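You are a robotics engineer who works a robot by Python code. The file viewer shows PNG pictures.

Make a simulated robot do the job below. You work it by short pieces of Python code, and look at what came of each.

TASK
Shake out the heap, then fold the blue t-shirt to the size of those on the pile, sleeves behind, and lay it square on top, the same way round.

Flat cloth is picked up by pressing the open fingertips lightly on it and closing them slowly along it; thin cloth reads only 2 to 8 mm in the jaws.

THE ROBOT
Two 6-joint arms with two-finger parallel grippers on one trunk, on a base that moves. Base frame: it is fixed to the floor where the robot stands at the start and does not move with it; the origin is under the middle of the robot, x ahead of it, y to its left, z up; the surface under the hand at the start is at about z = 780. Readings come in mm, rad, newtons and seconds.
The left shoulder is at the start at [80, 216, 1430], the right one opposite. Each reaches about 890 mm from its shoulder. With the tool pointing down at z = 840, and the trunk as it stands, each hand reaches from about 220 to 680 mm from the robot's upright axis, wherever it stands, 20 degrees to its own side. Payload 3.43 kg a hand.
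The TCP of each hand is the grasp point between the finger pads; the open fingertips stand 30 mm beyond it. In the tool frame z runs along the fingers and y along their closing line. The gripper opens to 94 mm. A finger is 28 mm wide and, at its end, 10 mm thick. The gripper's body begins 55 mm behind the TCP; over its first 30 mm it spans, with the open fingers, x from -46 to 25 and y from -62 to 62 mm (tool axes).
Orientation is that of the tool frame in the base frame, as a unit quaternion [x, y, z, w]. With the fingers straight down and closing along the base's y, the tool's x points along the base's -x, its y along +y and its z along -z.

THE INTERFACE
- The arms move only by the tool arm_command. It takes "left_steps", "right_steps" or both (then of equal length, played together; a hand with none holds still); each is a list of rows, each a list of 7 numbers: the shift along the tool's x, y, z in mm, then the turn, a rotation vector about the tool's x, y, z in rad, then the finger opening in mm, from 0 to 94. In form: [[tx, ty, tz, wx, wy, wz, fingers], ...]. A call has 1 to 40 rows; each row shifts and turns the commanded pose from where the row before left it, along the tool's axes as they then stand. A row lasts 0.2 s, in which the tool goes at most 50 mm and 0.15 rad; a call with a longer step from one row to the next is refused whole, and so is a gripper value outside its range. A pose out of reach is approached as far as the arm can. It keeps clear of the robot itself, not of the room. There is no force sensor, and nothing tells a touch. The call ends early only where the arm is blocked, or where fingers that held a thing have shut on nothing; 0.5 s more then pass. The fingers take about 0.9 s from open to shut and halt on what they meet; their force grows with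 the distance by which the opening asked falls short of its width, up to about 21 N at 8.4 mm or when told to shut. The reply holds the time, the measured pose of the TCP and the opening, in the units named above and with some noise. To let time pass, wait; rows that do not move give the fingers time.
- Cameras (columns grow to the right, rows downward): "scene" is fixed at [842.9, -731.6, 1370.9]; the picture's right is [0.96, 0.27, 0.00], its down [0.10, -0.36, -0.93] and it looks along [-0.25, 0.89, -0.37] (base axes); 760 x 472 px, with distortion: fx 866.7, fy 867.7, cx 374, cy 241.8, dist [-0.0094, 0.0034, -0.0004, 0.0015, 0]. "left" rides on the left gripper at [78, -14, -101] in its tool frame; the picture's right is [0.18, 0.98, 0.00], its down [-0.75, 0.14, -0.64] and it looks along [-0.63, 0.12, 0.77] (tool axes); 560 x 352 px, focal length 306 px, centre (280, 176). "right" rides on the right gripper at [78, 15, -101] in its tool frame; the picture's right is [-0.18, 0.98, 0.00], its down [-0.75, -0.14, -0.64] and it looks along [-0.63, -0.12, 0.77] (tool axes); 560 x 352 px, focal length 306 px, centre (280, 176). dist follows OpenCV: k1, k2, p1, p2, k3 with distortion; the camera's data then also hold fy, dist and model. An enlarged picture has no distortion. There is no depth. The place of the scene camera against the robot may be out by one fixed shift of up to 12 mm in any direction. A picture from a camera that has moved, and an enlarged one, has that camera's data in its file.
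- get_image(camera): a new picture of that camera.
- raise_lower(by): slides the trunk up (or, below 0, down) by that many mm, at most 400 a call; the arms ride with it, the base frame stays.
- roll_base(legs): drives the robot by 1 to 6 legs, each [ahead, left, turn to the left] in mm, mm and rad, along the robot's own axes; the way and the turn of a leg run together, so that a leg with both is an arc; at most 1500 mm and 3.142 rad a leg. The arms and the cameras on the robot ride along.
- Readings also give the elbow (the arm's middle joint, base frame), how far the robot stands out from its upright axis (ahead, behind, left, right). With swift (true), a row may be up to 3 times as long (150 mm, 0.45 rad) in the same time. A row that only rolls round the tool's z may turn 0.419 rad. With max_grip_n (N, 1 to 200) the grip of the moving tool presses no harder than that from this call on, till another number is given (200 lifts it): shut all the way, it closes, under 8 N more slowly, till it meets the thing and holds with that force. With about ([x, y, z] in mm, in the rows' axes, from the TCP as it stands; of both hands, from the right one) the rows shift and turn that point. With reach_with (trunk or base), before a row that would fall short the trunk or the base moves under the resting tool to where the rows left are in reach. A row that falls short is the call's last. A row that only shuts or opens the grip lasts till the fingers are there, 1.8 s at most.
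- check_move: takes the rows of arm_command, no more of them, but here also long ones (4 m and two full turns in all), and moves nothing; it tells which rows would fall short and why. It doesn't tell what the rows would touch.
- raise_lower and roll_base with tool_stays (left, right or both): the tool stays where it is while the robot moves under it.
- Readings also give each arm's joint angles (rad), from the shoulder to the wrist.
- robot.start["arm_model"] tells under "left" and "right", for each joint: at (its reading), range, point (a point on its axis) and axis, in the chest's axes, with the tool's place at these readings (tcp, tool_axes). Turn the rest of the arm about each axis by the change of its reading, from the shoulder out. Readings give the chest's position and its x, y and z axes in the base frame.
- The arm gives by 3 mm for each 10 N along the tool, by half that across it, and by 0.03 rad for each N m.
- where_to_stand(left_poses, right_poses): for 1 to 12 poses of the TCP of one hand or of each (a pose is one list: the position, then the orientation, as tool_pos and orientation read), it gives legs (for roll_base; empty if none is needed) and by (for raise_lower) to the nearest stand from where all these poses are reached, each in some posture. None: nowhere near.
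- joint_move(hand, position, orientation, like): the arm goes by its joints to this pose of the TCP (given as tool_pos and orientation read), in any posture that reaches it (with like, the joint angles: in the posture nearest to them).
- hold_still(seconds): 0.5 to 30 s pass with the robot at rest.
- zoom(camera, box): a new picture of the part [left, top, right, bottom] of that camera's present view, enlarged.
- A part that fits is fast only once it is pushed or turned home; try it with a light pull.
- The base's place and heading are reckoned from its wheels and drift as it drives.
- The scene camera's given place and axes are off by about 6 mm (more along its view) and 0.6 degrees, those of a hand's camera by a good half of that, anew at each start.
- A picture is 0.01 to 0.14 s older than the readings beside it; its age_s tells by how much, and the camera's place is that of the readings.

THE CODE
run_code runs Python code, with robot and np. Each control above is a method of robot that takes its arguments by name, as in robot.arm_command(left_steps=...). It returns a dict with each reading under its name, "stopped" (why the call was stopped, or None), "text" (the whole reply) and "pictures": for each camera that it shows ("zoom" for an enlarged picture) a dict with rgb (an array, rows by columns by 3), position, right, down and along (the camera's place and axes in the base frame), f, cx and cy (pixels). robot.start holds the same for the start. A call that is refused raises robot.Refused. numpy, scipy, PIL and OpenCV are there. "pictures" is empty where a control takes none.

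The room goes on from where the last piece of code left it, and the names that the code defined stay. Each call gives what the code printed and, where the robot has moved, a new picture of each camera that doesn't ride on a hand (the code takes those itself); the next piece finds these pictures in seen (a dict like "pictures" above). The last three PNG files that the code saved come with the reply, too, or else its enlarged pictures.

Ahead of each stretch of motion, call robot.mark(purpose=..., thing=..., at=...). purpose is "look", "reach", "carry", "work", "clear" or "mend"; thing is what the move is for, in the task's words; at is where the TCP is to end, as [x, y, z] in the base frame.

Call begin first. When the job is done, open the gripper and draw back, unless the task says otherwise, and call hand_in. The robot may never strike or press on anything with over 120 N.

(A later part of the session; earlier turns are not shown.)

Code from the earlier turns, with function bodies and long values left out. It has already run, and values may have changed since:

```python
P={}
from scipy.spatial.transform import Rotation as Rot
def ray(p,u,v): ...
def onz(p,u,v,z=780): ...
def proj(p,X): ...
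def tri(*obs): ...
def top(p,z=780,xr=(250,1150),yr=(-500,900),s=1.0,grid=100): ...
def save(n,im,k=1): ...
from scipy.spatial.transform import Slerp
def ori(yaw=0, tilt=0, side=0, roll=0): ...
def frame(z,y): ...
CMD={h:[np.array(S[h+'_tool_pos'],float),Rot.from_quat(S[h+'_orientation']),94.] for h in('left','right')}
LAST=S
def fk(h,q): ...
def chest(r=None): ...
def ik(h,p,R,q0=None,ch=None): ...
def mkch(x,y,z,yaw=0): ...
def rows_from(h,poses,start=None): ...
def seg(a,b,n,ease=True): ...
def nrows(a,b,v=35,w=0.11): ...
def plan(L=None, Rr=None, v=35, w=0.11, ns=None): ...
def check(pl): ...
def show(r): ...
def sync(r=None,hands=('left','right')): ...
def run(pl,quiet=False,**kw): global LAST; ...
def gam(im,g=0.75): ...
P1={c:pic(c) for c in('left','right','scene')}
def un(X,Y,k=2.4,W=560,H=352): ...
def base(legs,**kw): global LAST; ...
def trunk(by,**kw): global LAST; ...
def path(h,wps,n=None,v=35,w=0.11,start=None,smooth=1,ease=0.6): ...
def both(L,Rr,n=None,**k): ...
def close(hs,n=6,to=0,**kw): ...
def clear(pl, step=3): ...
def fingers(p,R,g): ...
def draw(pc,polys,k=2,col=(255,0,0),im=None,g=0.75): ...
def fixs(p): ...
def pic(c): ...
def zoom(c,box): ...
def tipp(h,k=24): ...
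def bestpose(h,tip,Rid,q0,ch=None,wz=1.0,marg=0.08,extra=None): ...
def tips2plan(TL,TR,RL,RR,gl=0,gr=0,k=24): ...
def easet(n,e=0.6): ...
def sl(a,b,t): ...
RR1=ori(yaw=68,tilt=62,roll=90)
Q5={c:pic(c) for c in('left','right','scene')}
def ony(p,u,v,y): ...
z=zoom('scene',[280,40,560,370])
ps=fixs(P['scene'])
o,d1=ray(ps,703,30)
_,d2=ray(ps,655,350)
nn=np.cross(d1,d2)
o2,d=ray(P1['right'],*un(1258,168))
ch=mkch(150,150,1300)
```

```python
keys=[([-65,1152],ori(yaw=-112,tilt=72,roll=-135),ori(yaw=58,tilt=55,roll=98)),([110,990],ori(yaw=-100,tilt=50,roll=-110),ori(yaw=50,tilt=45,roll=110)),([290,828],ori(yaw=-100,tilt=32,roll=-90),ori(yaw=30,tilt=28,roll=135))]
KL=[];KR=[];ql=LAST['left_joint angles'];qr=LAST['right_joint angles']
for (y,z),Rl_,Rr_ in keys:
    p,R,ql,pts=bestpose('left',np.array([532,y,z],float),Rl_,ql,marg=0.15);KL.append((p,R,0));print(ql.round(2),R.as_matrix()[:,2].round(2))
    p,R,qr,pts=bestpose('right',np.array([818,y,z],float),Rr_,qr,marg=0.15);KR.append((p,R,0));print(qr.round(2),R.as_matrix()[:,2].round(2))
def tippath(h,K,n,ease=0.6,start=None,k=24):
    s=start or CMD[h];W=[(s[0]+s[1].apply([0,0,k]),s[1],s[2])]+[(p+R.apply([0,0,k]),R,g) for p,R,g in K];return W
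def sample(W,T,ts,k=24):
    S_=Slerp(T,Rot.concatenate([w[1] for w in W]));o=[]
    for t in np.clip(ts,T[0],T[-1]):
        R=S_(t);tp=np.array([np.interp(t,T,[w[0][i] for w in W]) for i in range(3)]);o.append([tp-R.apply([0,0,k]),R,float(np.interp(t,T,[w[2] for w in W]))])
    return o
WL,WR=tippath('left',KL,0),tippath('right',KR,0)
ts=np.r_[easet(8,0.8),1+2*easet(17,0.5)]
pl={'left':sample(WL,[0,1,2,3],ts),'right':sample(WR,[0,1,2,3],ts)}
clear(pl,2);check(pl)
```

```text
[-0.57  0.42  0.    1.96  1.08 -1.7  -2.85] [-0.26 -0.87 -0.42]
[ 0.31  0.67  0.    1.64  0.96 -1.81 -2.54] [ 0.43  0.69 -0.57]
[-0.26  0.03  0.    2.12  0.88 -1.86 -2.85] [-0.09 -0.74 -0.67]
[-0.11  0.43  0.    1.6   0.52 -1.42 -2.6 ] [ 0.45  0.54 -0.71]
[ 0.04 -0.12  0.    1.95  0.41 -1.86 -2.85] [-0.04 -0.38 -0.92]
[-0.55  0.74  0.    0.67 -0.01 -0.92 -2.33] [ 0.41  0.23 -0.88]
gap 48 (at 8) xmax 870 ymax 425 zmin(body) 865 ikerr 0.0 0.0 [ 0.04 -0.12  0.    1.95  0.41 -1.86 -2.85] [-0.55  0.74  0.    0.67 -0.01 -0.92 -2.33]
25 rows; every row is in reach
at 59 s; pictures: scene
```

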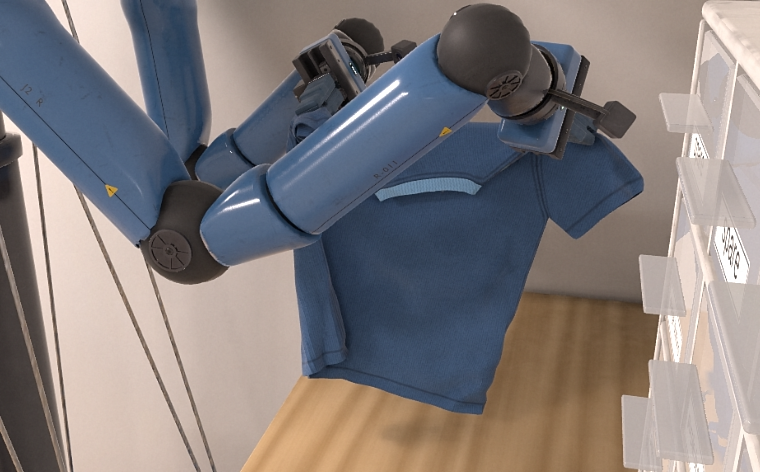

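```python
robot.mark(purpose='work',thing='blue t-shirt: lay it out on the table',at=list(pl['right'][-1][0].round(0)))
r=run(pl)
z=zoom('scene',[230,250,660,472]);save('a',gam(z['rgb'],0.7),2)
```

```text
t 64.1 stopped: None
left [532.2, 299.3, 850.4] err [-0.7  0.4  0.2] 0.003 grip 4.7 q [0.038, -0.122, 0.0, 1.948, 0.405, -1.855, -2.85]
right [808.1, 284.3, 848.5] err [-0.1 -0.1 -0.7] 0.006 grip 2.5 q [-0.548, 0.744, 0.0, 0.665, -0.009, -0.922, -2.332]
base [149.0, 150.0, 0.003] chest [150.3, 149.5, 1359.6]
at 64 s; pictures: scene, a.png
```

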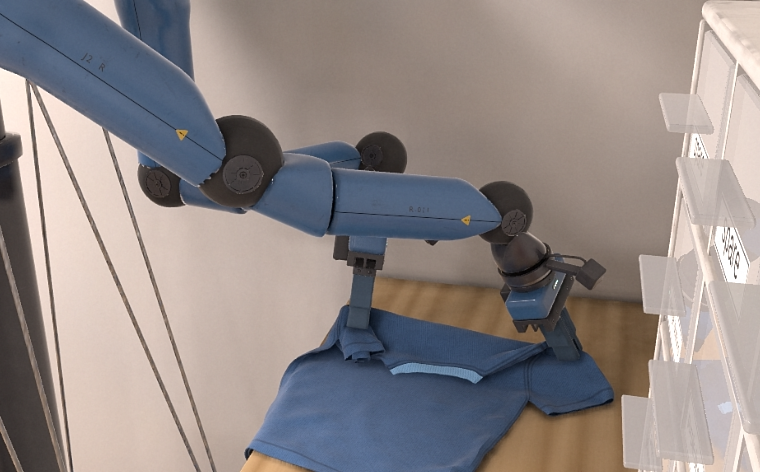

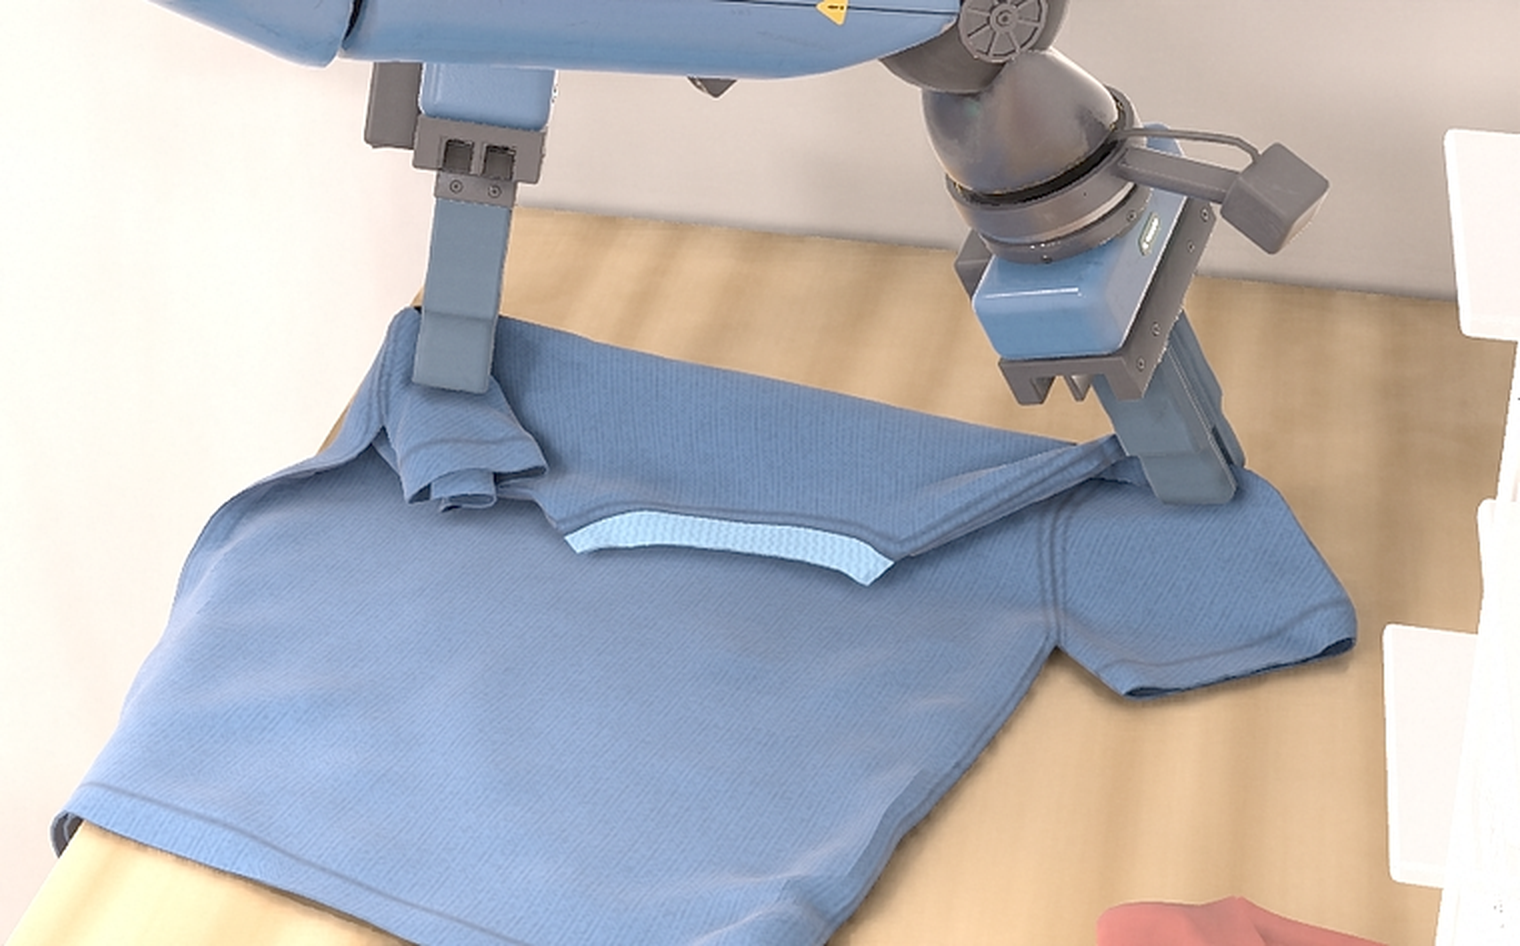

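```python
pL,RL_,_=CMD['left'];pR,RR_,_=CMD['right']
robot.mark(purpose='clear',thing='blue t-shirt',at=[520,280,950])
r=run({'left':[[pL,RL_,34]],'right':[[pR,RR_,30]]},quiet=True)
L=[(pL+[-8,18,55],RL_,40),([515,330,935],ori(roll=-120,side=-8),50),([515,290,945],ori(roll=-20),50)]
Rr=[(pR+[-22,-14,55],RR_,36),([740,200,930],ori(yaw=28,tilt=20,roll=70),50),([700,170,945],ori(yaw=25,tilt=12,roll=10),50)]
pl=both(L,Rr,n=16,w=0.25)
def limit(pl):
    m=0
    for h in pl:
        for row in rows_from(h,pl[h]): m=max(m,np.linalg.norm(row[:3])/50,np.linalg.norm(row[3:6])/0.15)
    return m
def fit(fn,n0=4,m=0.93):
    for n in range(n0,200):
        pl=fn(n)
        if limit(pl)<=m: return pl
pl=fit(lambda n:both(L,Rr,n=n,ease=0.3));clear(pl);check(pl)
r=run(pl)
Q6={c:pic(c) for c in('left','right','scene')}
z=zoom('scene',[230,250,660,472]);save('a',gam(z['rgb'],0.7),2)
save('b',top(Q6['left'],z=785,xr=(420,920),yr=(-50,500),s=2,grid=50))
save('c',top(Q6['right'],z=785,xr=(420,1000),yr=(-50,500),s=2,grid=50))
```

```text
gap 95 (at 24) xmax 854 ymax 449 zmin(body) 887 ikerr 37.3 0.0 [-0.26 -0.15  0.    2.25  0.   -2.01 -0.09] [-0.47  0.42  0.    1.6  -0.01 -1.8  -0.15]
24 rows; left hand would fall short: row 2, 6, 8, 10 (row 2: joint 5 at its end (1 is at the shoulder); short by 7.0 mm and 0.0 rad; the last pose is in reach with the trunk moved by 50.0 mm; with reach_with the robot looks for a place from which the rows are in reach)
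t 67.0 stopped: None
left [525.3, 314.6, 897.0] err [ 10.3  24.6 -48. ] 2.585 grip 39.6 q [0.089, -0.11, 0.0, 2.086, 0.428, -2.012, -2.834]
right [789.9, 272.6, 893.9] err [ 89.9 102.6 -51.1] 2.277 grip 34.6 q [-0.546, 0.613, 0.0, 1.044, -0.007, -1.171, -2.335]
base [149.1, 150.0, 0.003] chest [150.0, 149.8, 1359.6]
at 67 s; pictures: scene, a.png, b.png, c.png
```

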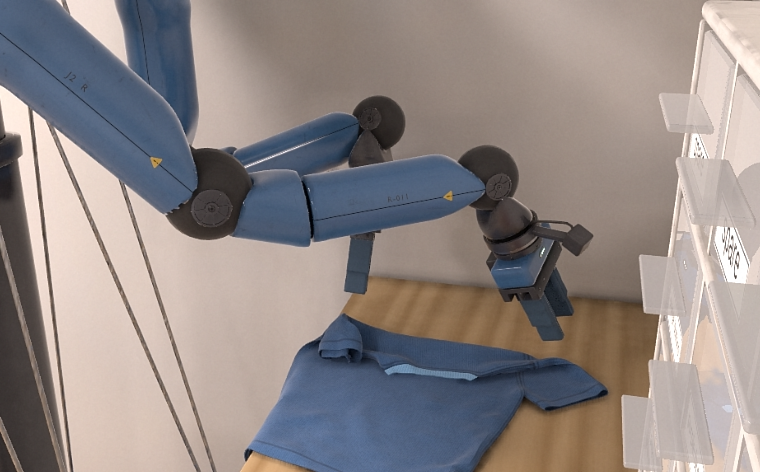

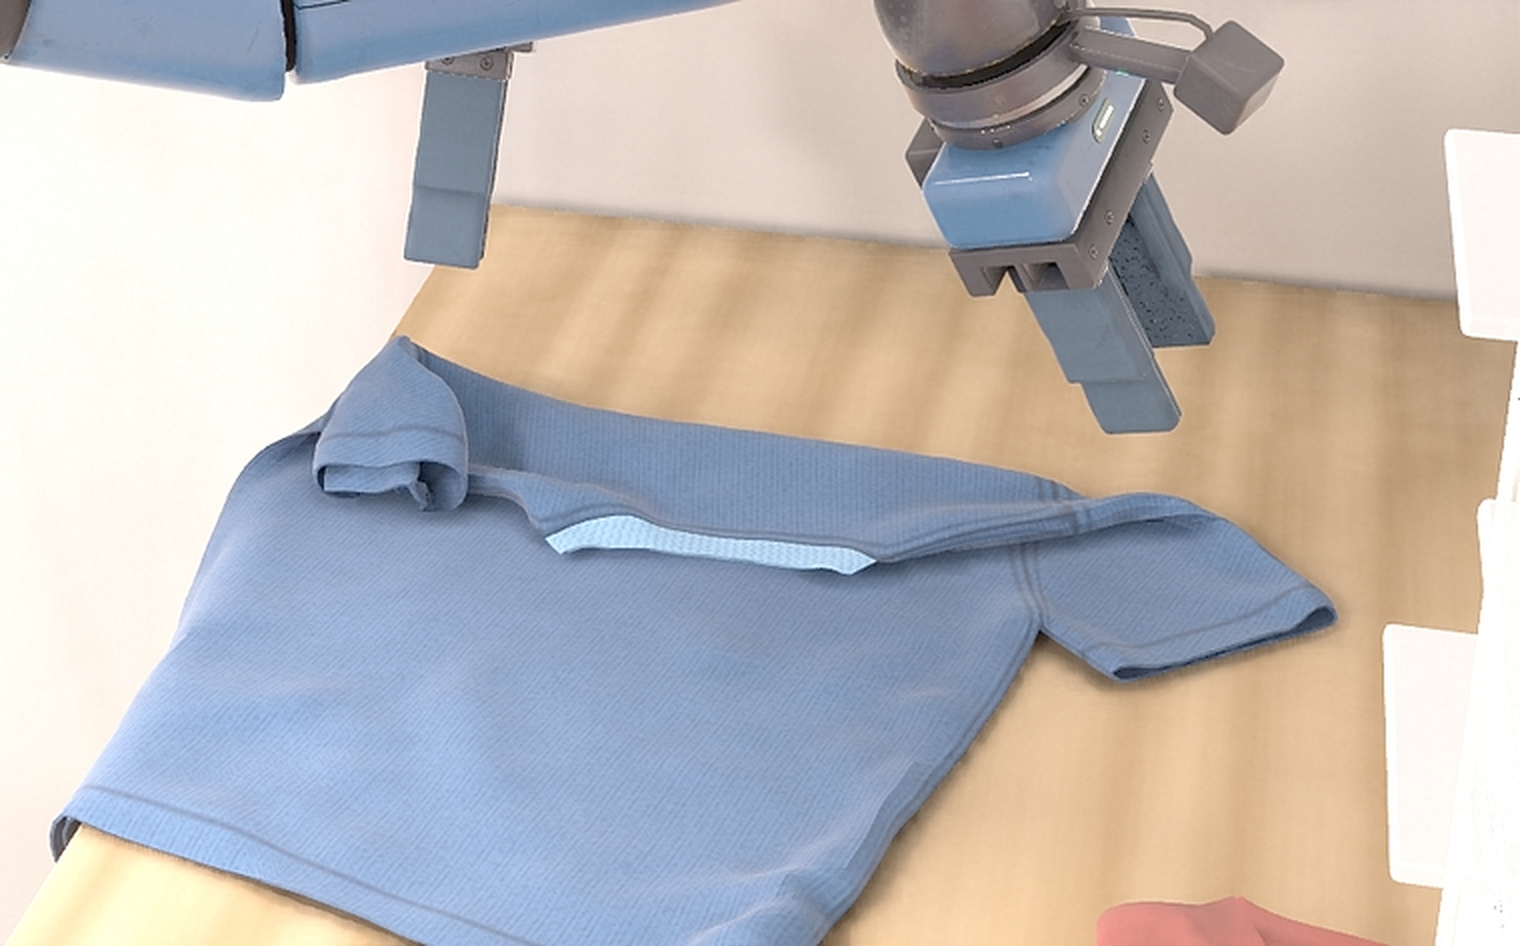

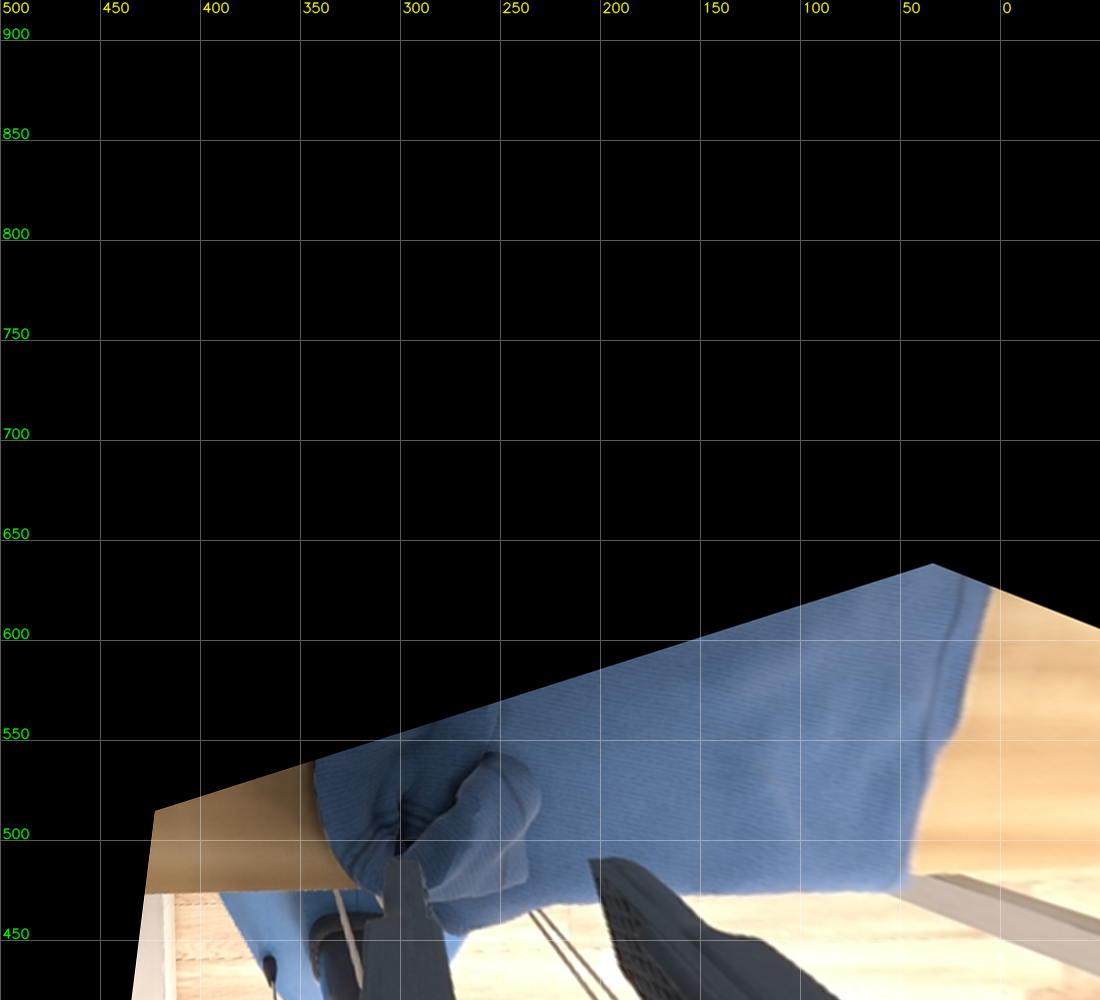

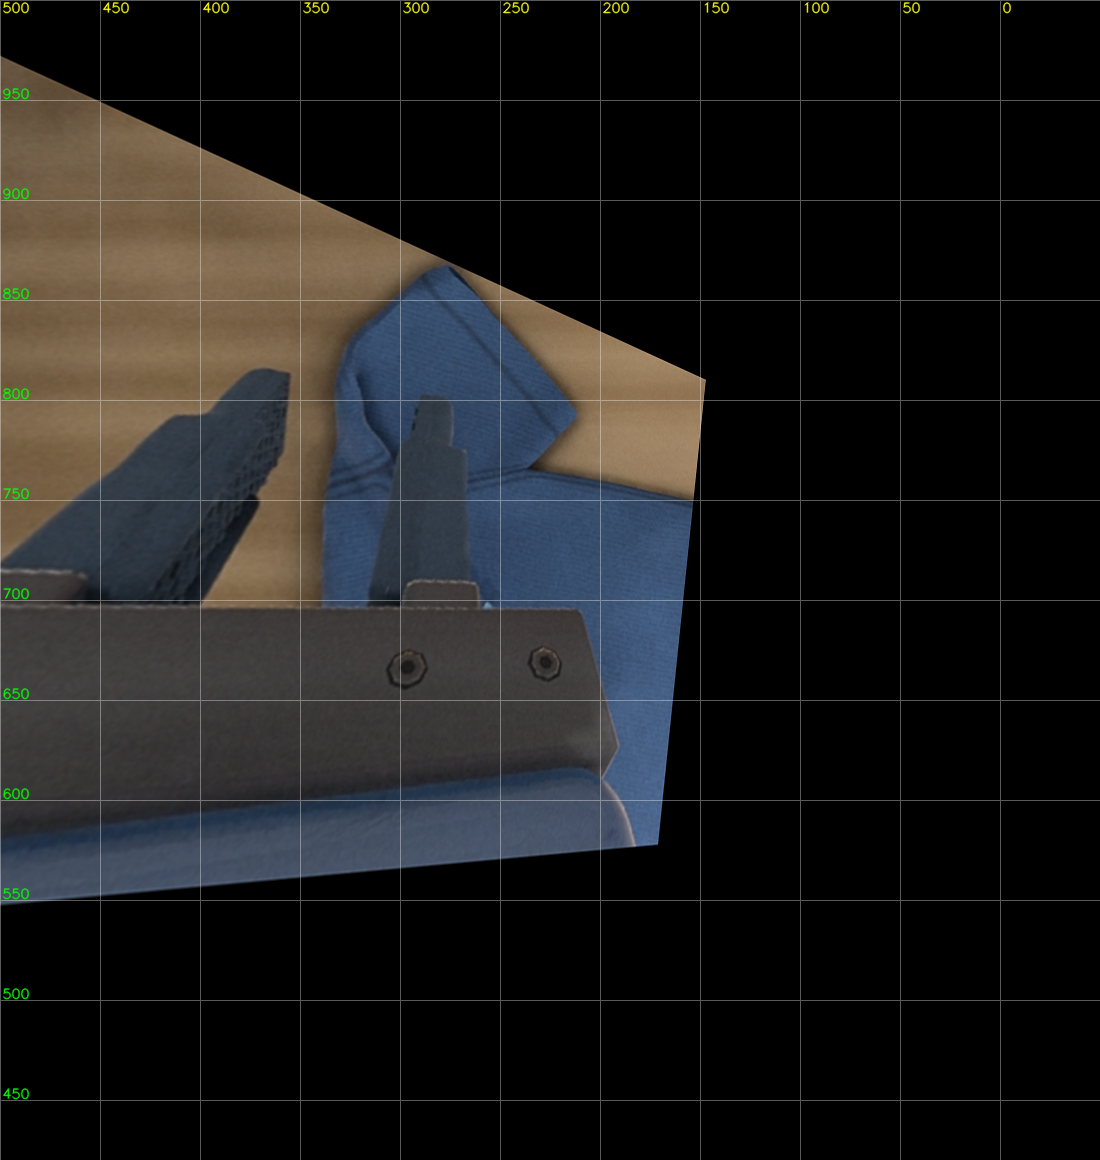

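```python
print(r['text'][:400])
sync();CMD['left'][2]=40;CMD['right'][2]=35
_run=run
def run(pl,quiet=False,force=False,**kw):
    n=len(next(iter(pl.values())))
    if not force:
        st=max(1,int(np.ceil(n/40)))
        t=robot.check_move(**{h+'_steps':rows_from(h,pl[h][::-1][::st][::-1]) for h in pl})['text']
        if 'every row is in reach' not in t: raise RuntimeError(t)
    r=_run(pl,quiet=quiet,**kw)
    for h in pl:
        if np.linalg.norm(np.array(r[h+'_tool_pos'])-CMD[h][0])>12 or (CMD[h][1].inv()*Rot.from_quat(r[h+'_orientation'])).magnitude()>0.06:
            print('!! off command',h,r['text'][:300]);sync(r,[h])
    return r
z6=z
save('a',top(z6,z=785,xr=(420,920),yr=(-60,420),s=2.4,grid=50))
z7=zoom('scene',[300,300,430,400]);save('b',gam(z7['rgb'],0.7),2)
zl=zoom('left',[150,0,420,200]);save('c',gam(zl['rgb'],0.7)[::-1,::-1].copy(),2.4)
```

```text
time_s: 67.0
left_tool_pos: [525.3, 314.6, 897.0]
left_orientation: [0.975, 0.107, -0.039, 0.191]
left_grip_width: 39.6
left_joint angles: [0.089, -0.11, 0.0, 2.086, 0.428, -2.012, -2.834]
left_elbow: [227.0, 365.0, 996.0]
left hand out of reach, approached as far as the arm can: row 2 (row 2: joint 5 at its end (1 is at the shoulder); short by 7.0 mm and 0.0 rad)
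right_tool_pos: [789.9, 272.6, 89
at 67 s; pictures: a.png, b.png, c.png
```

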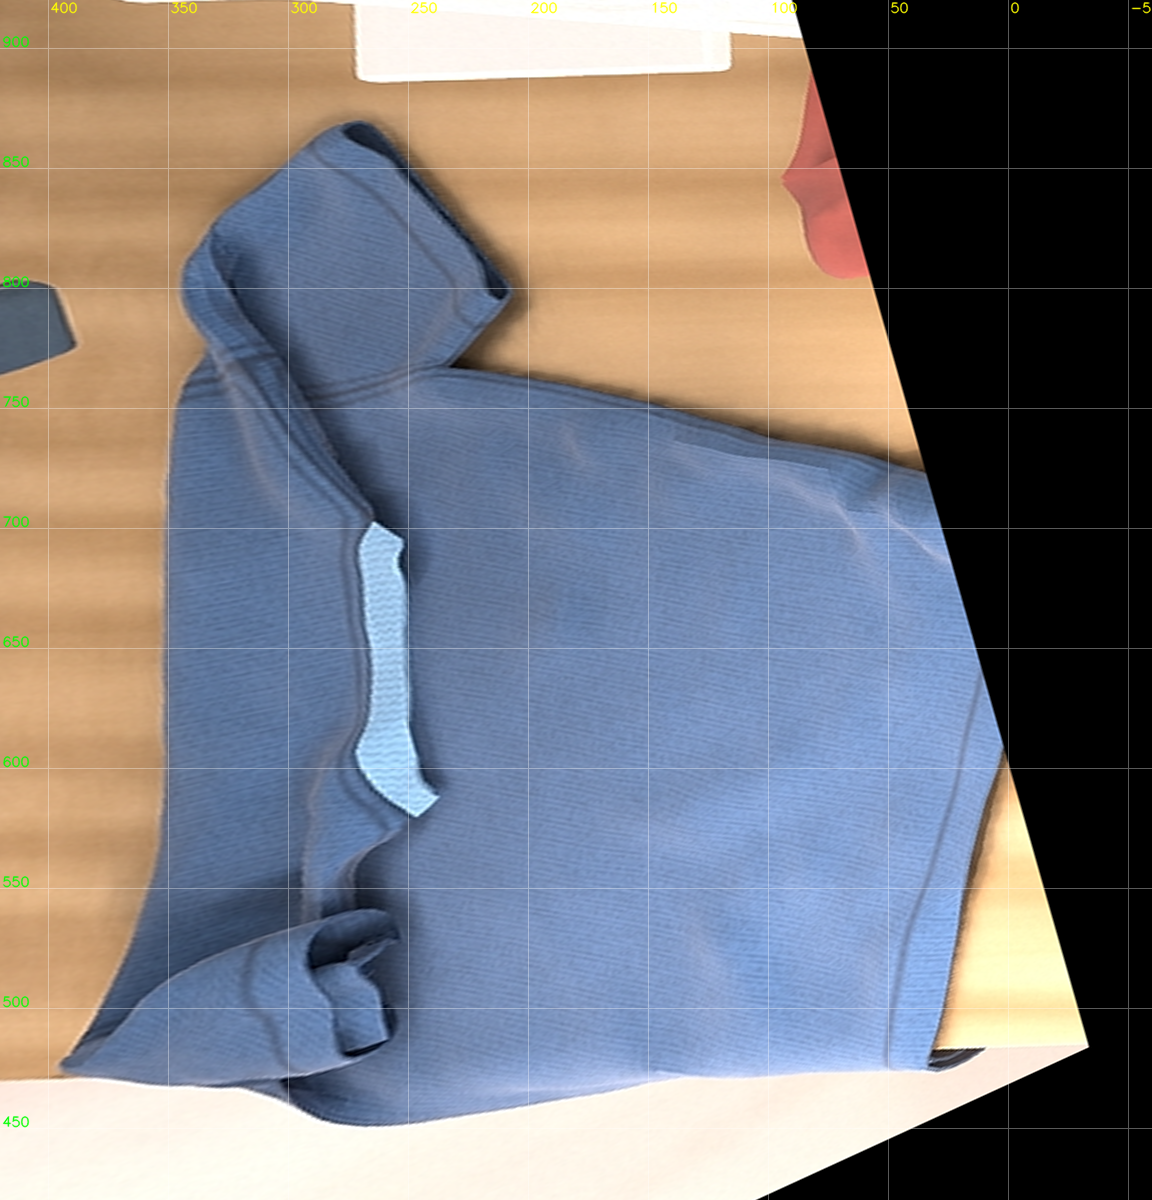

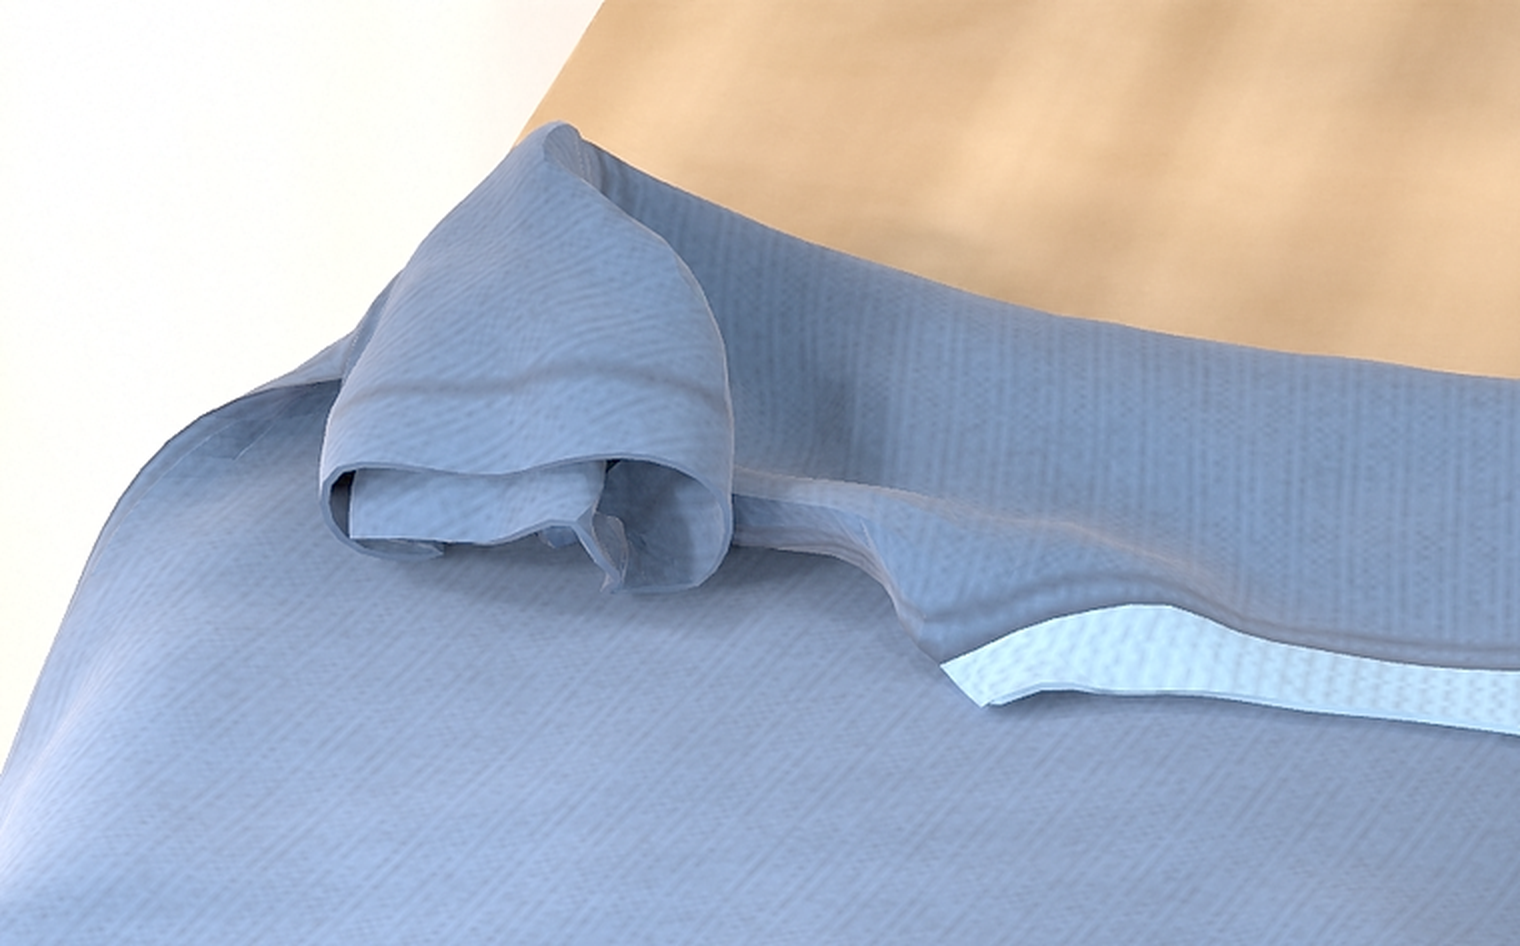

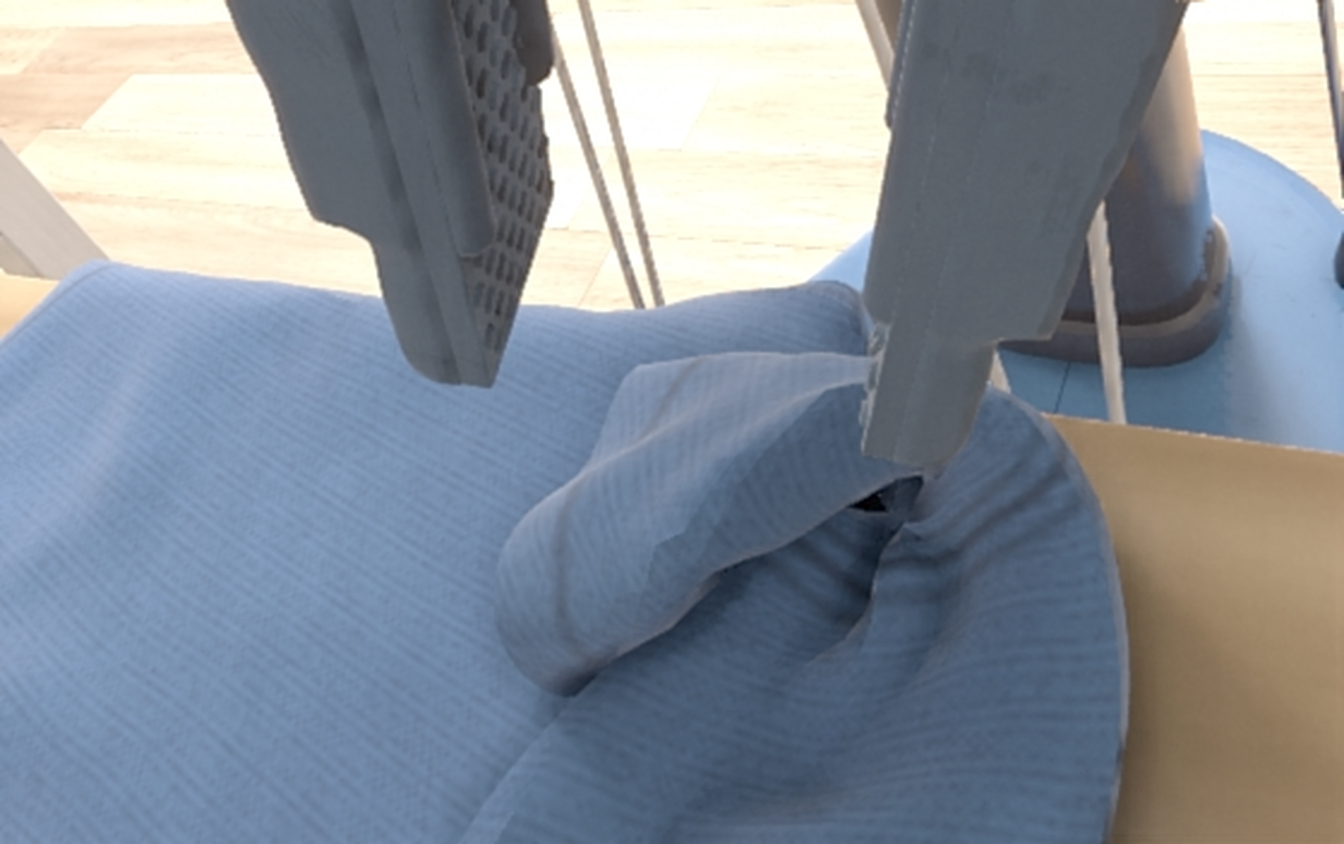

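```python
def tor(roll=0,tilt=0,az=0):
    # tool down, spun by roll about the vertical, then leaned so the fingers point toward azimuth az
    a=np.radians(az);return Rot.from_rotvec(np.radians(tilt)*np.array([np.sin(a),-np.cos(a),0]))*ori(roll=roll)
print(tor(0,30,0).as_matrix()[:,2].round(2),tor(0,30,90).as_matrix()[:,2].round(2))
L=[([530,295,895],tor(-120,18,-35),40),([540,262,890],tor(-23,14,-15),40)]
Rr=[([755,225,915],tor(95,22,35),40),([725,185,915],tor(10,16,35),40)]
pl=fit(lambda n:both(L,Rr,n=n,ease=0.3));clear(pl);check(pl)
```

```text
[ 0.5   0.   -0.87] [ 0.    0.5  -0.87]
gap 61 (at 24) xmax 840 ymax 437 zmin(body) 911 ikerr 0.0 0.0 [-0.33 -0.18  0.    2.16 -0.02 -1.74 -0.07] [-0.45  0.44  0.    1.46  0.04 -1.62  0.29]
23 rows; every row is in reach
at 67 s; pictures: scene
```

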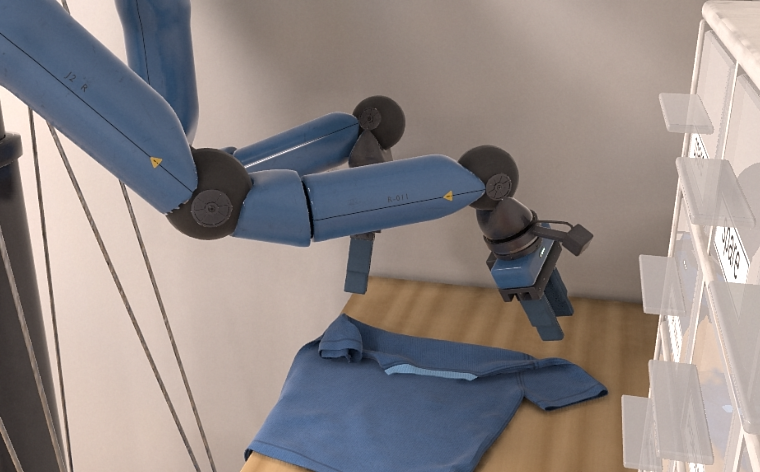

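```python
robot.mark(purpose='reach',thing='blue t-shirt, shoulders',at=[556,262,818])
r=run(pl)
Q7={c:pic(c) for c in('left','right')}
zl7=zoom('left',[170,0,400,200]);save('a',gam(zl7['rgb'],0.7)[::-1,::-1].copy(),2.4)
save('b',top(Q7['left'],z=793,xr=(500,720),yr=(170,380),s=5,grid=25))
save('c',top(Q7['right'],z=793,xr=(650,900),yr=(170,380),s=5,grid=25))
```

```text
t 72.2 stopped: None
left [539.8, 261.5, 889.3] err [-0.2 -0.5 -0.7] 0.006 grip 39.6 q [-0.339, -0.183, 0.0, 2.161, -0.024, -1.733, -0.068]
right [724.6, 185.7, 914.9] err [-0.4  0.7 -0.1] 0.008 grip 40.7 q [-0.456, 0.433, 0.0, 1.461, 0.038, -1.616, 0.295]
base [149.0, 150.0, 0.003] chest [150.2, 150.0, 1359.6]
at 72 s; pictures: scene, a.png, b.png, c.png
```

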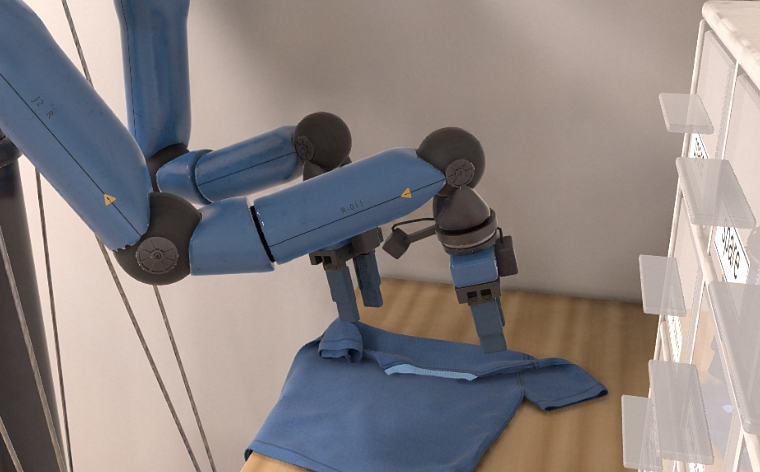

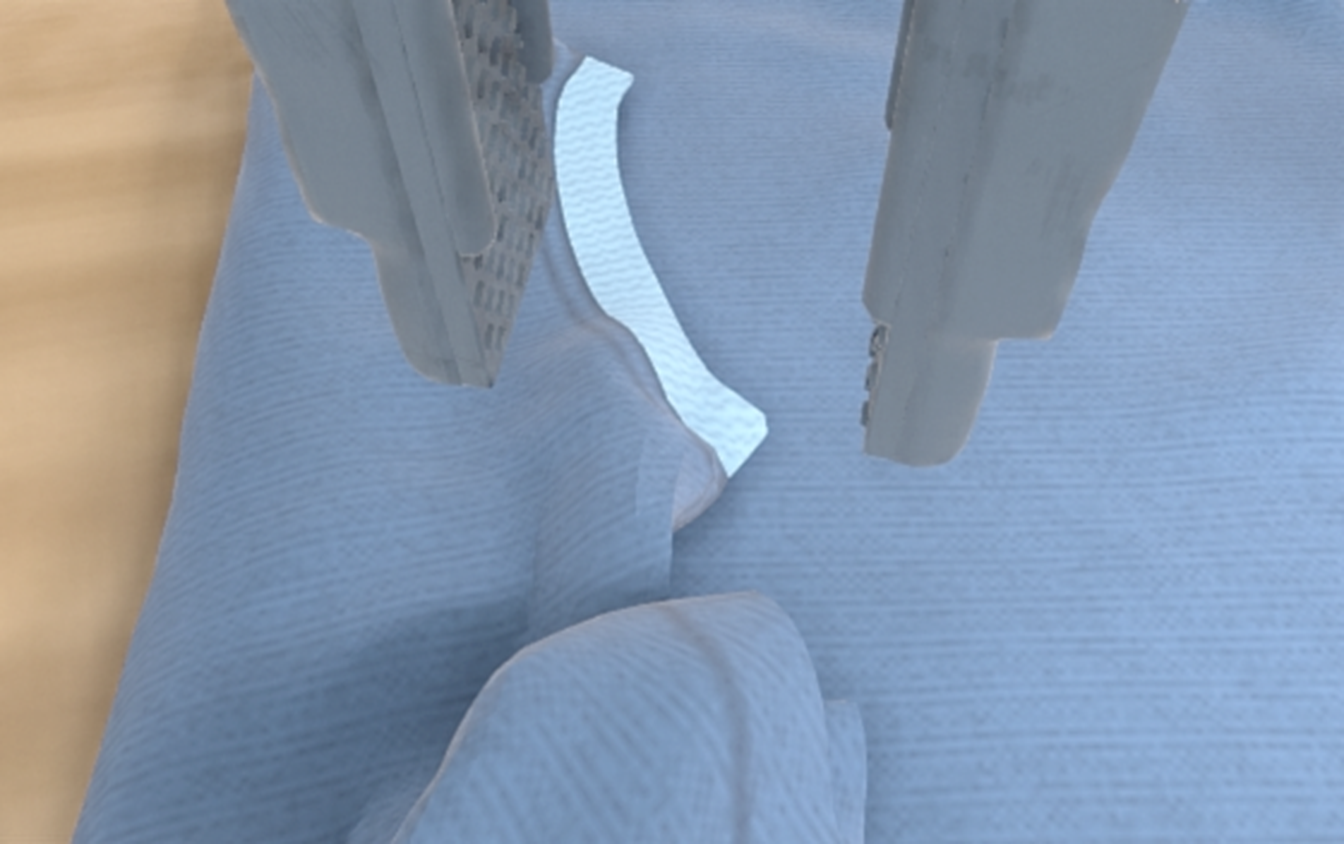

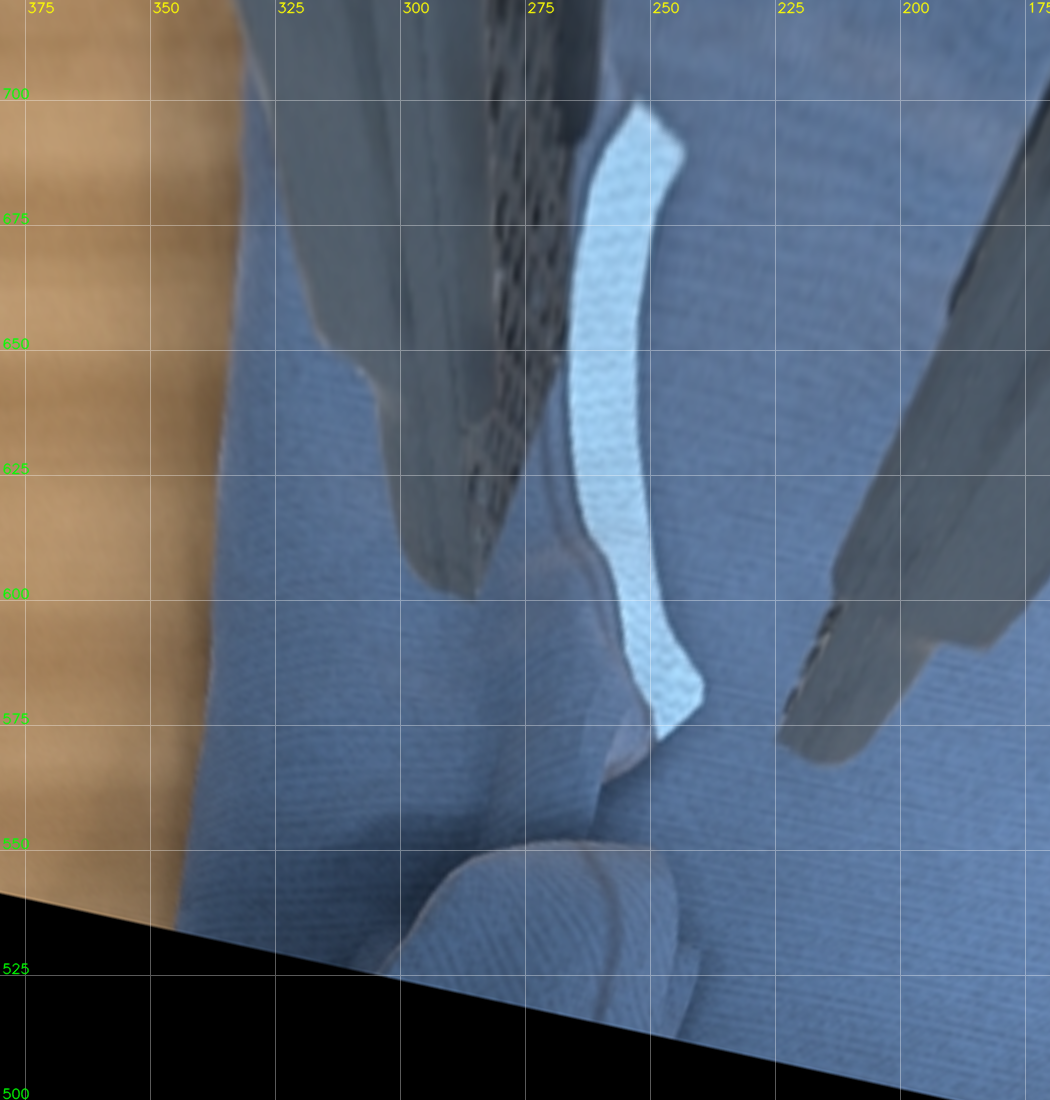

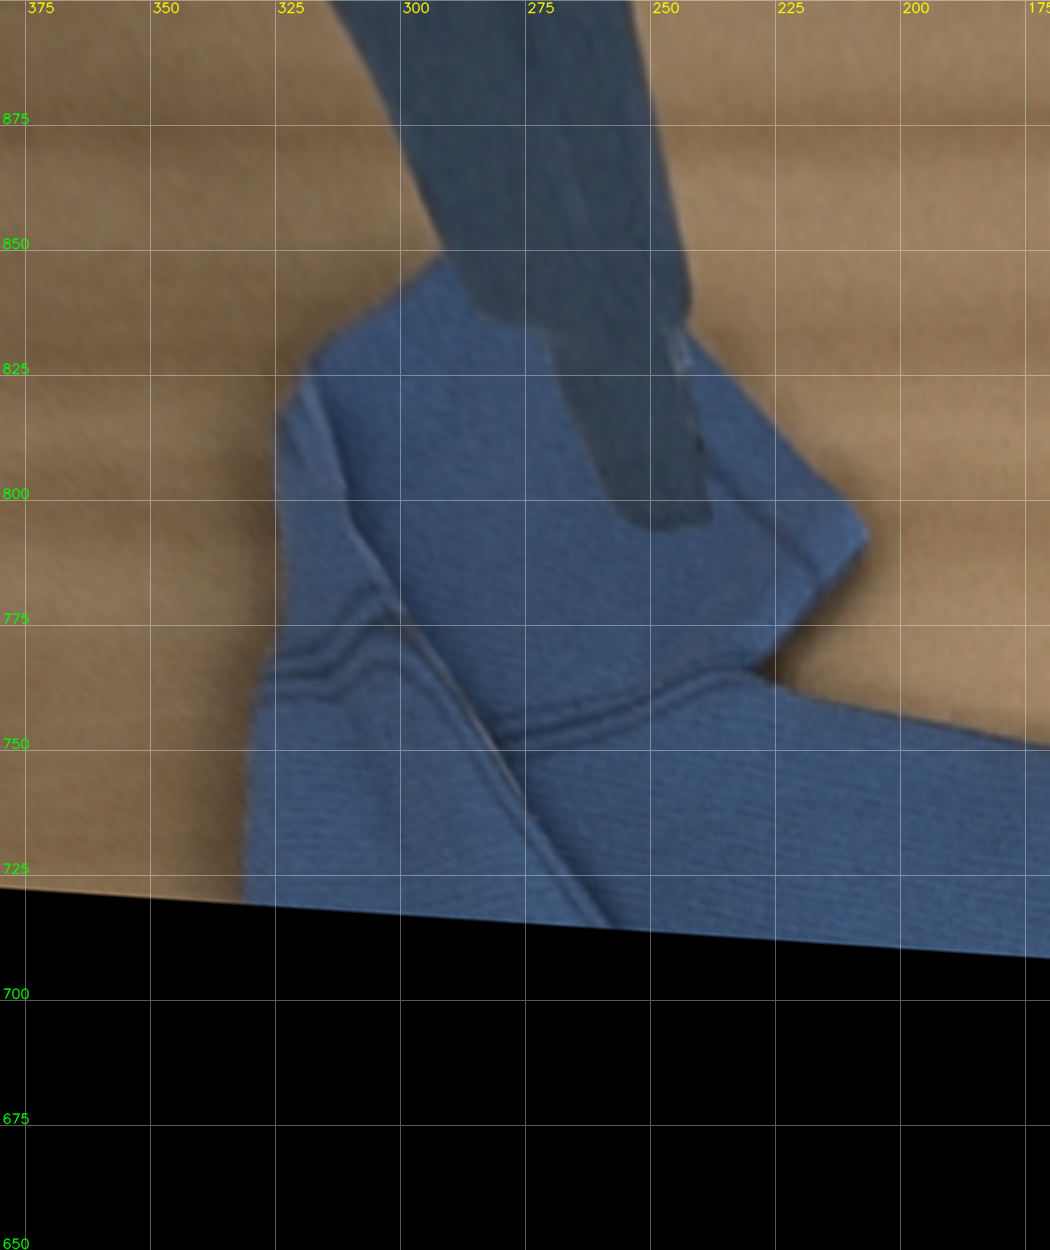

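```python
for n,a,b in[('tipN',(767,428),(983,706)),('collar/sh',(728,476),(941,665)),('sh1',(674,530),(880,570)),('ridge',(672,560),(850,512)),('cuffline',(672,603),(728,430)),('cuff corner',(755,592),(728,520)),('cuff2',(860,702),(352,538))]:
    X,e=tri((zl7,*un(*a)),(z7,b[0]/2-.5,b[1]/2-.5));print(n,X.round(0),round(e[0],1))
def T(p,X,z): 
    u,v=proj(p,np.array([X[0],X[1],z],float));return (p,float(u),float(v))
print('armhole top',tri(T(Q7['right'],(772,299),793),T(z6,(770,303),785)))
print('armpit',tri(T(Q7['right'],(766,230),793),T(z6,(767,233),785)))
print('cuff low',tri(T(Q7['right'],(793,206),793),T(z6,(798,207),785)))
print('tipF',tri(T(Q7['left'],(690,243),793),T(z6,(695,252),785)))
print('collarF',tri(T(Q7['left'],(700,252),793),T(z6,(702,264),785)))
print('edge mid',tri(T(Q7['right'],(735,272),793),T(z6,(735,284),785)))
```

```text
tipN [588. 238. 784.] 0.4
collar/sh [579. 247. 784.] 0.5
sh1 [567. 260. 791.] 0.8
ridge [560. 263. 796.] 2.8
cuffline [543. 265. 807.] 0.4
cuff corner [547. 251. 800.] 0.5
cuff2 [510. 237. 806.] 14.4
armhole top (array([771.79514493, 298.92077427, 789.57855918]), [2.5118575181841742, 2.511857518183987])
armpit (array([768.2285361 , 230.64956137, 787.57368767]), [1.4635896169821367, 1.4635896169821876])
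cuff low (array([798.46665625, 206.84234736, 785.57402016]), [0.6753149029961608, 0.6753149029962247])
tipF (array([695.89456908, 242.47716846, 789.76831031]), [0.8624096499774818, 0.8624096499776005])
collarF (array([703.33132833, 251.90194776, 791.42831206]), [0.6445769922272054, 0.6445769922271417])
edge mid (array([736.09617873, 272.936786  , 791.21877329]), [0.11454499634354828, 0.11454499634353517])
at 72 s; pictures: none, as the robot has not moved
```

```python
def pinch(h,dy=2,n=7,dz=0):
    p,R,g=CMD[h];gs=np.linspace(g,0,n+1)[1:]
    o=[[p+R.apply([0,dy*(i+1)/n,0])+np.array([0,0,dz*(i+1)/n]),R,float(gs[i])] for i in range(n)]
    return o+[[o[-1][0],R,0]]
Rg=tor(-5)
pl={'left':path('left',[([562,265,845],tor(-7,2,-15),40),([562,265,816.5],Rg,40)],n=6)}
clear(pl)
robot.mark(purpose='reach',thing='blue t-shirt, near shoulder',at=[562,265,817])
r=run(pl)
a=zoom('left',[170,40,400,220]);save('a',gam(a['rgb'],0.7)[::-1,::-1].copy(),2.2)
z=zoom('scene',[310,300,440,400]);save('b',gam(z['rgb'],0.7),1.8)
```

```text
gap 38 (at 6) xmax 761 ymax 420 zmin(body) 856 ikerr 0.0 0.0 [-0.29 -0.02  0.    1.79  0.   -1.77  0.21] [-0.45  0.43  0.    1.46  0.04 -1.62  0.29]
t 73.9 stopped: None
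left [562.4, 265.2, 816.0] err [ 0.4  0.2 -0.5] 0.003 grip 39.6 q [-0.293, -0.024, 0.0, 1.789, 0.0, -1.763, 0.204]
right [724.9, 185.6, 914.8] err [-0.1  0.6 -0.2] 0.008 grip 40.7 q [-0.456, 0.433, 0.0, 1.461, 0.038, -1.616, 0.293]
base [149.0, 150.0, 0.003] chest [150.5, 149.9, 1359.6]
at 74 s; pictures: scene, a.png, b.png
```

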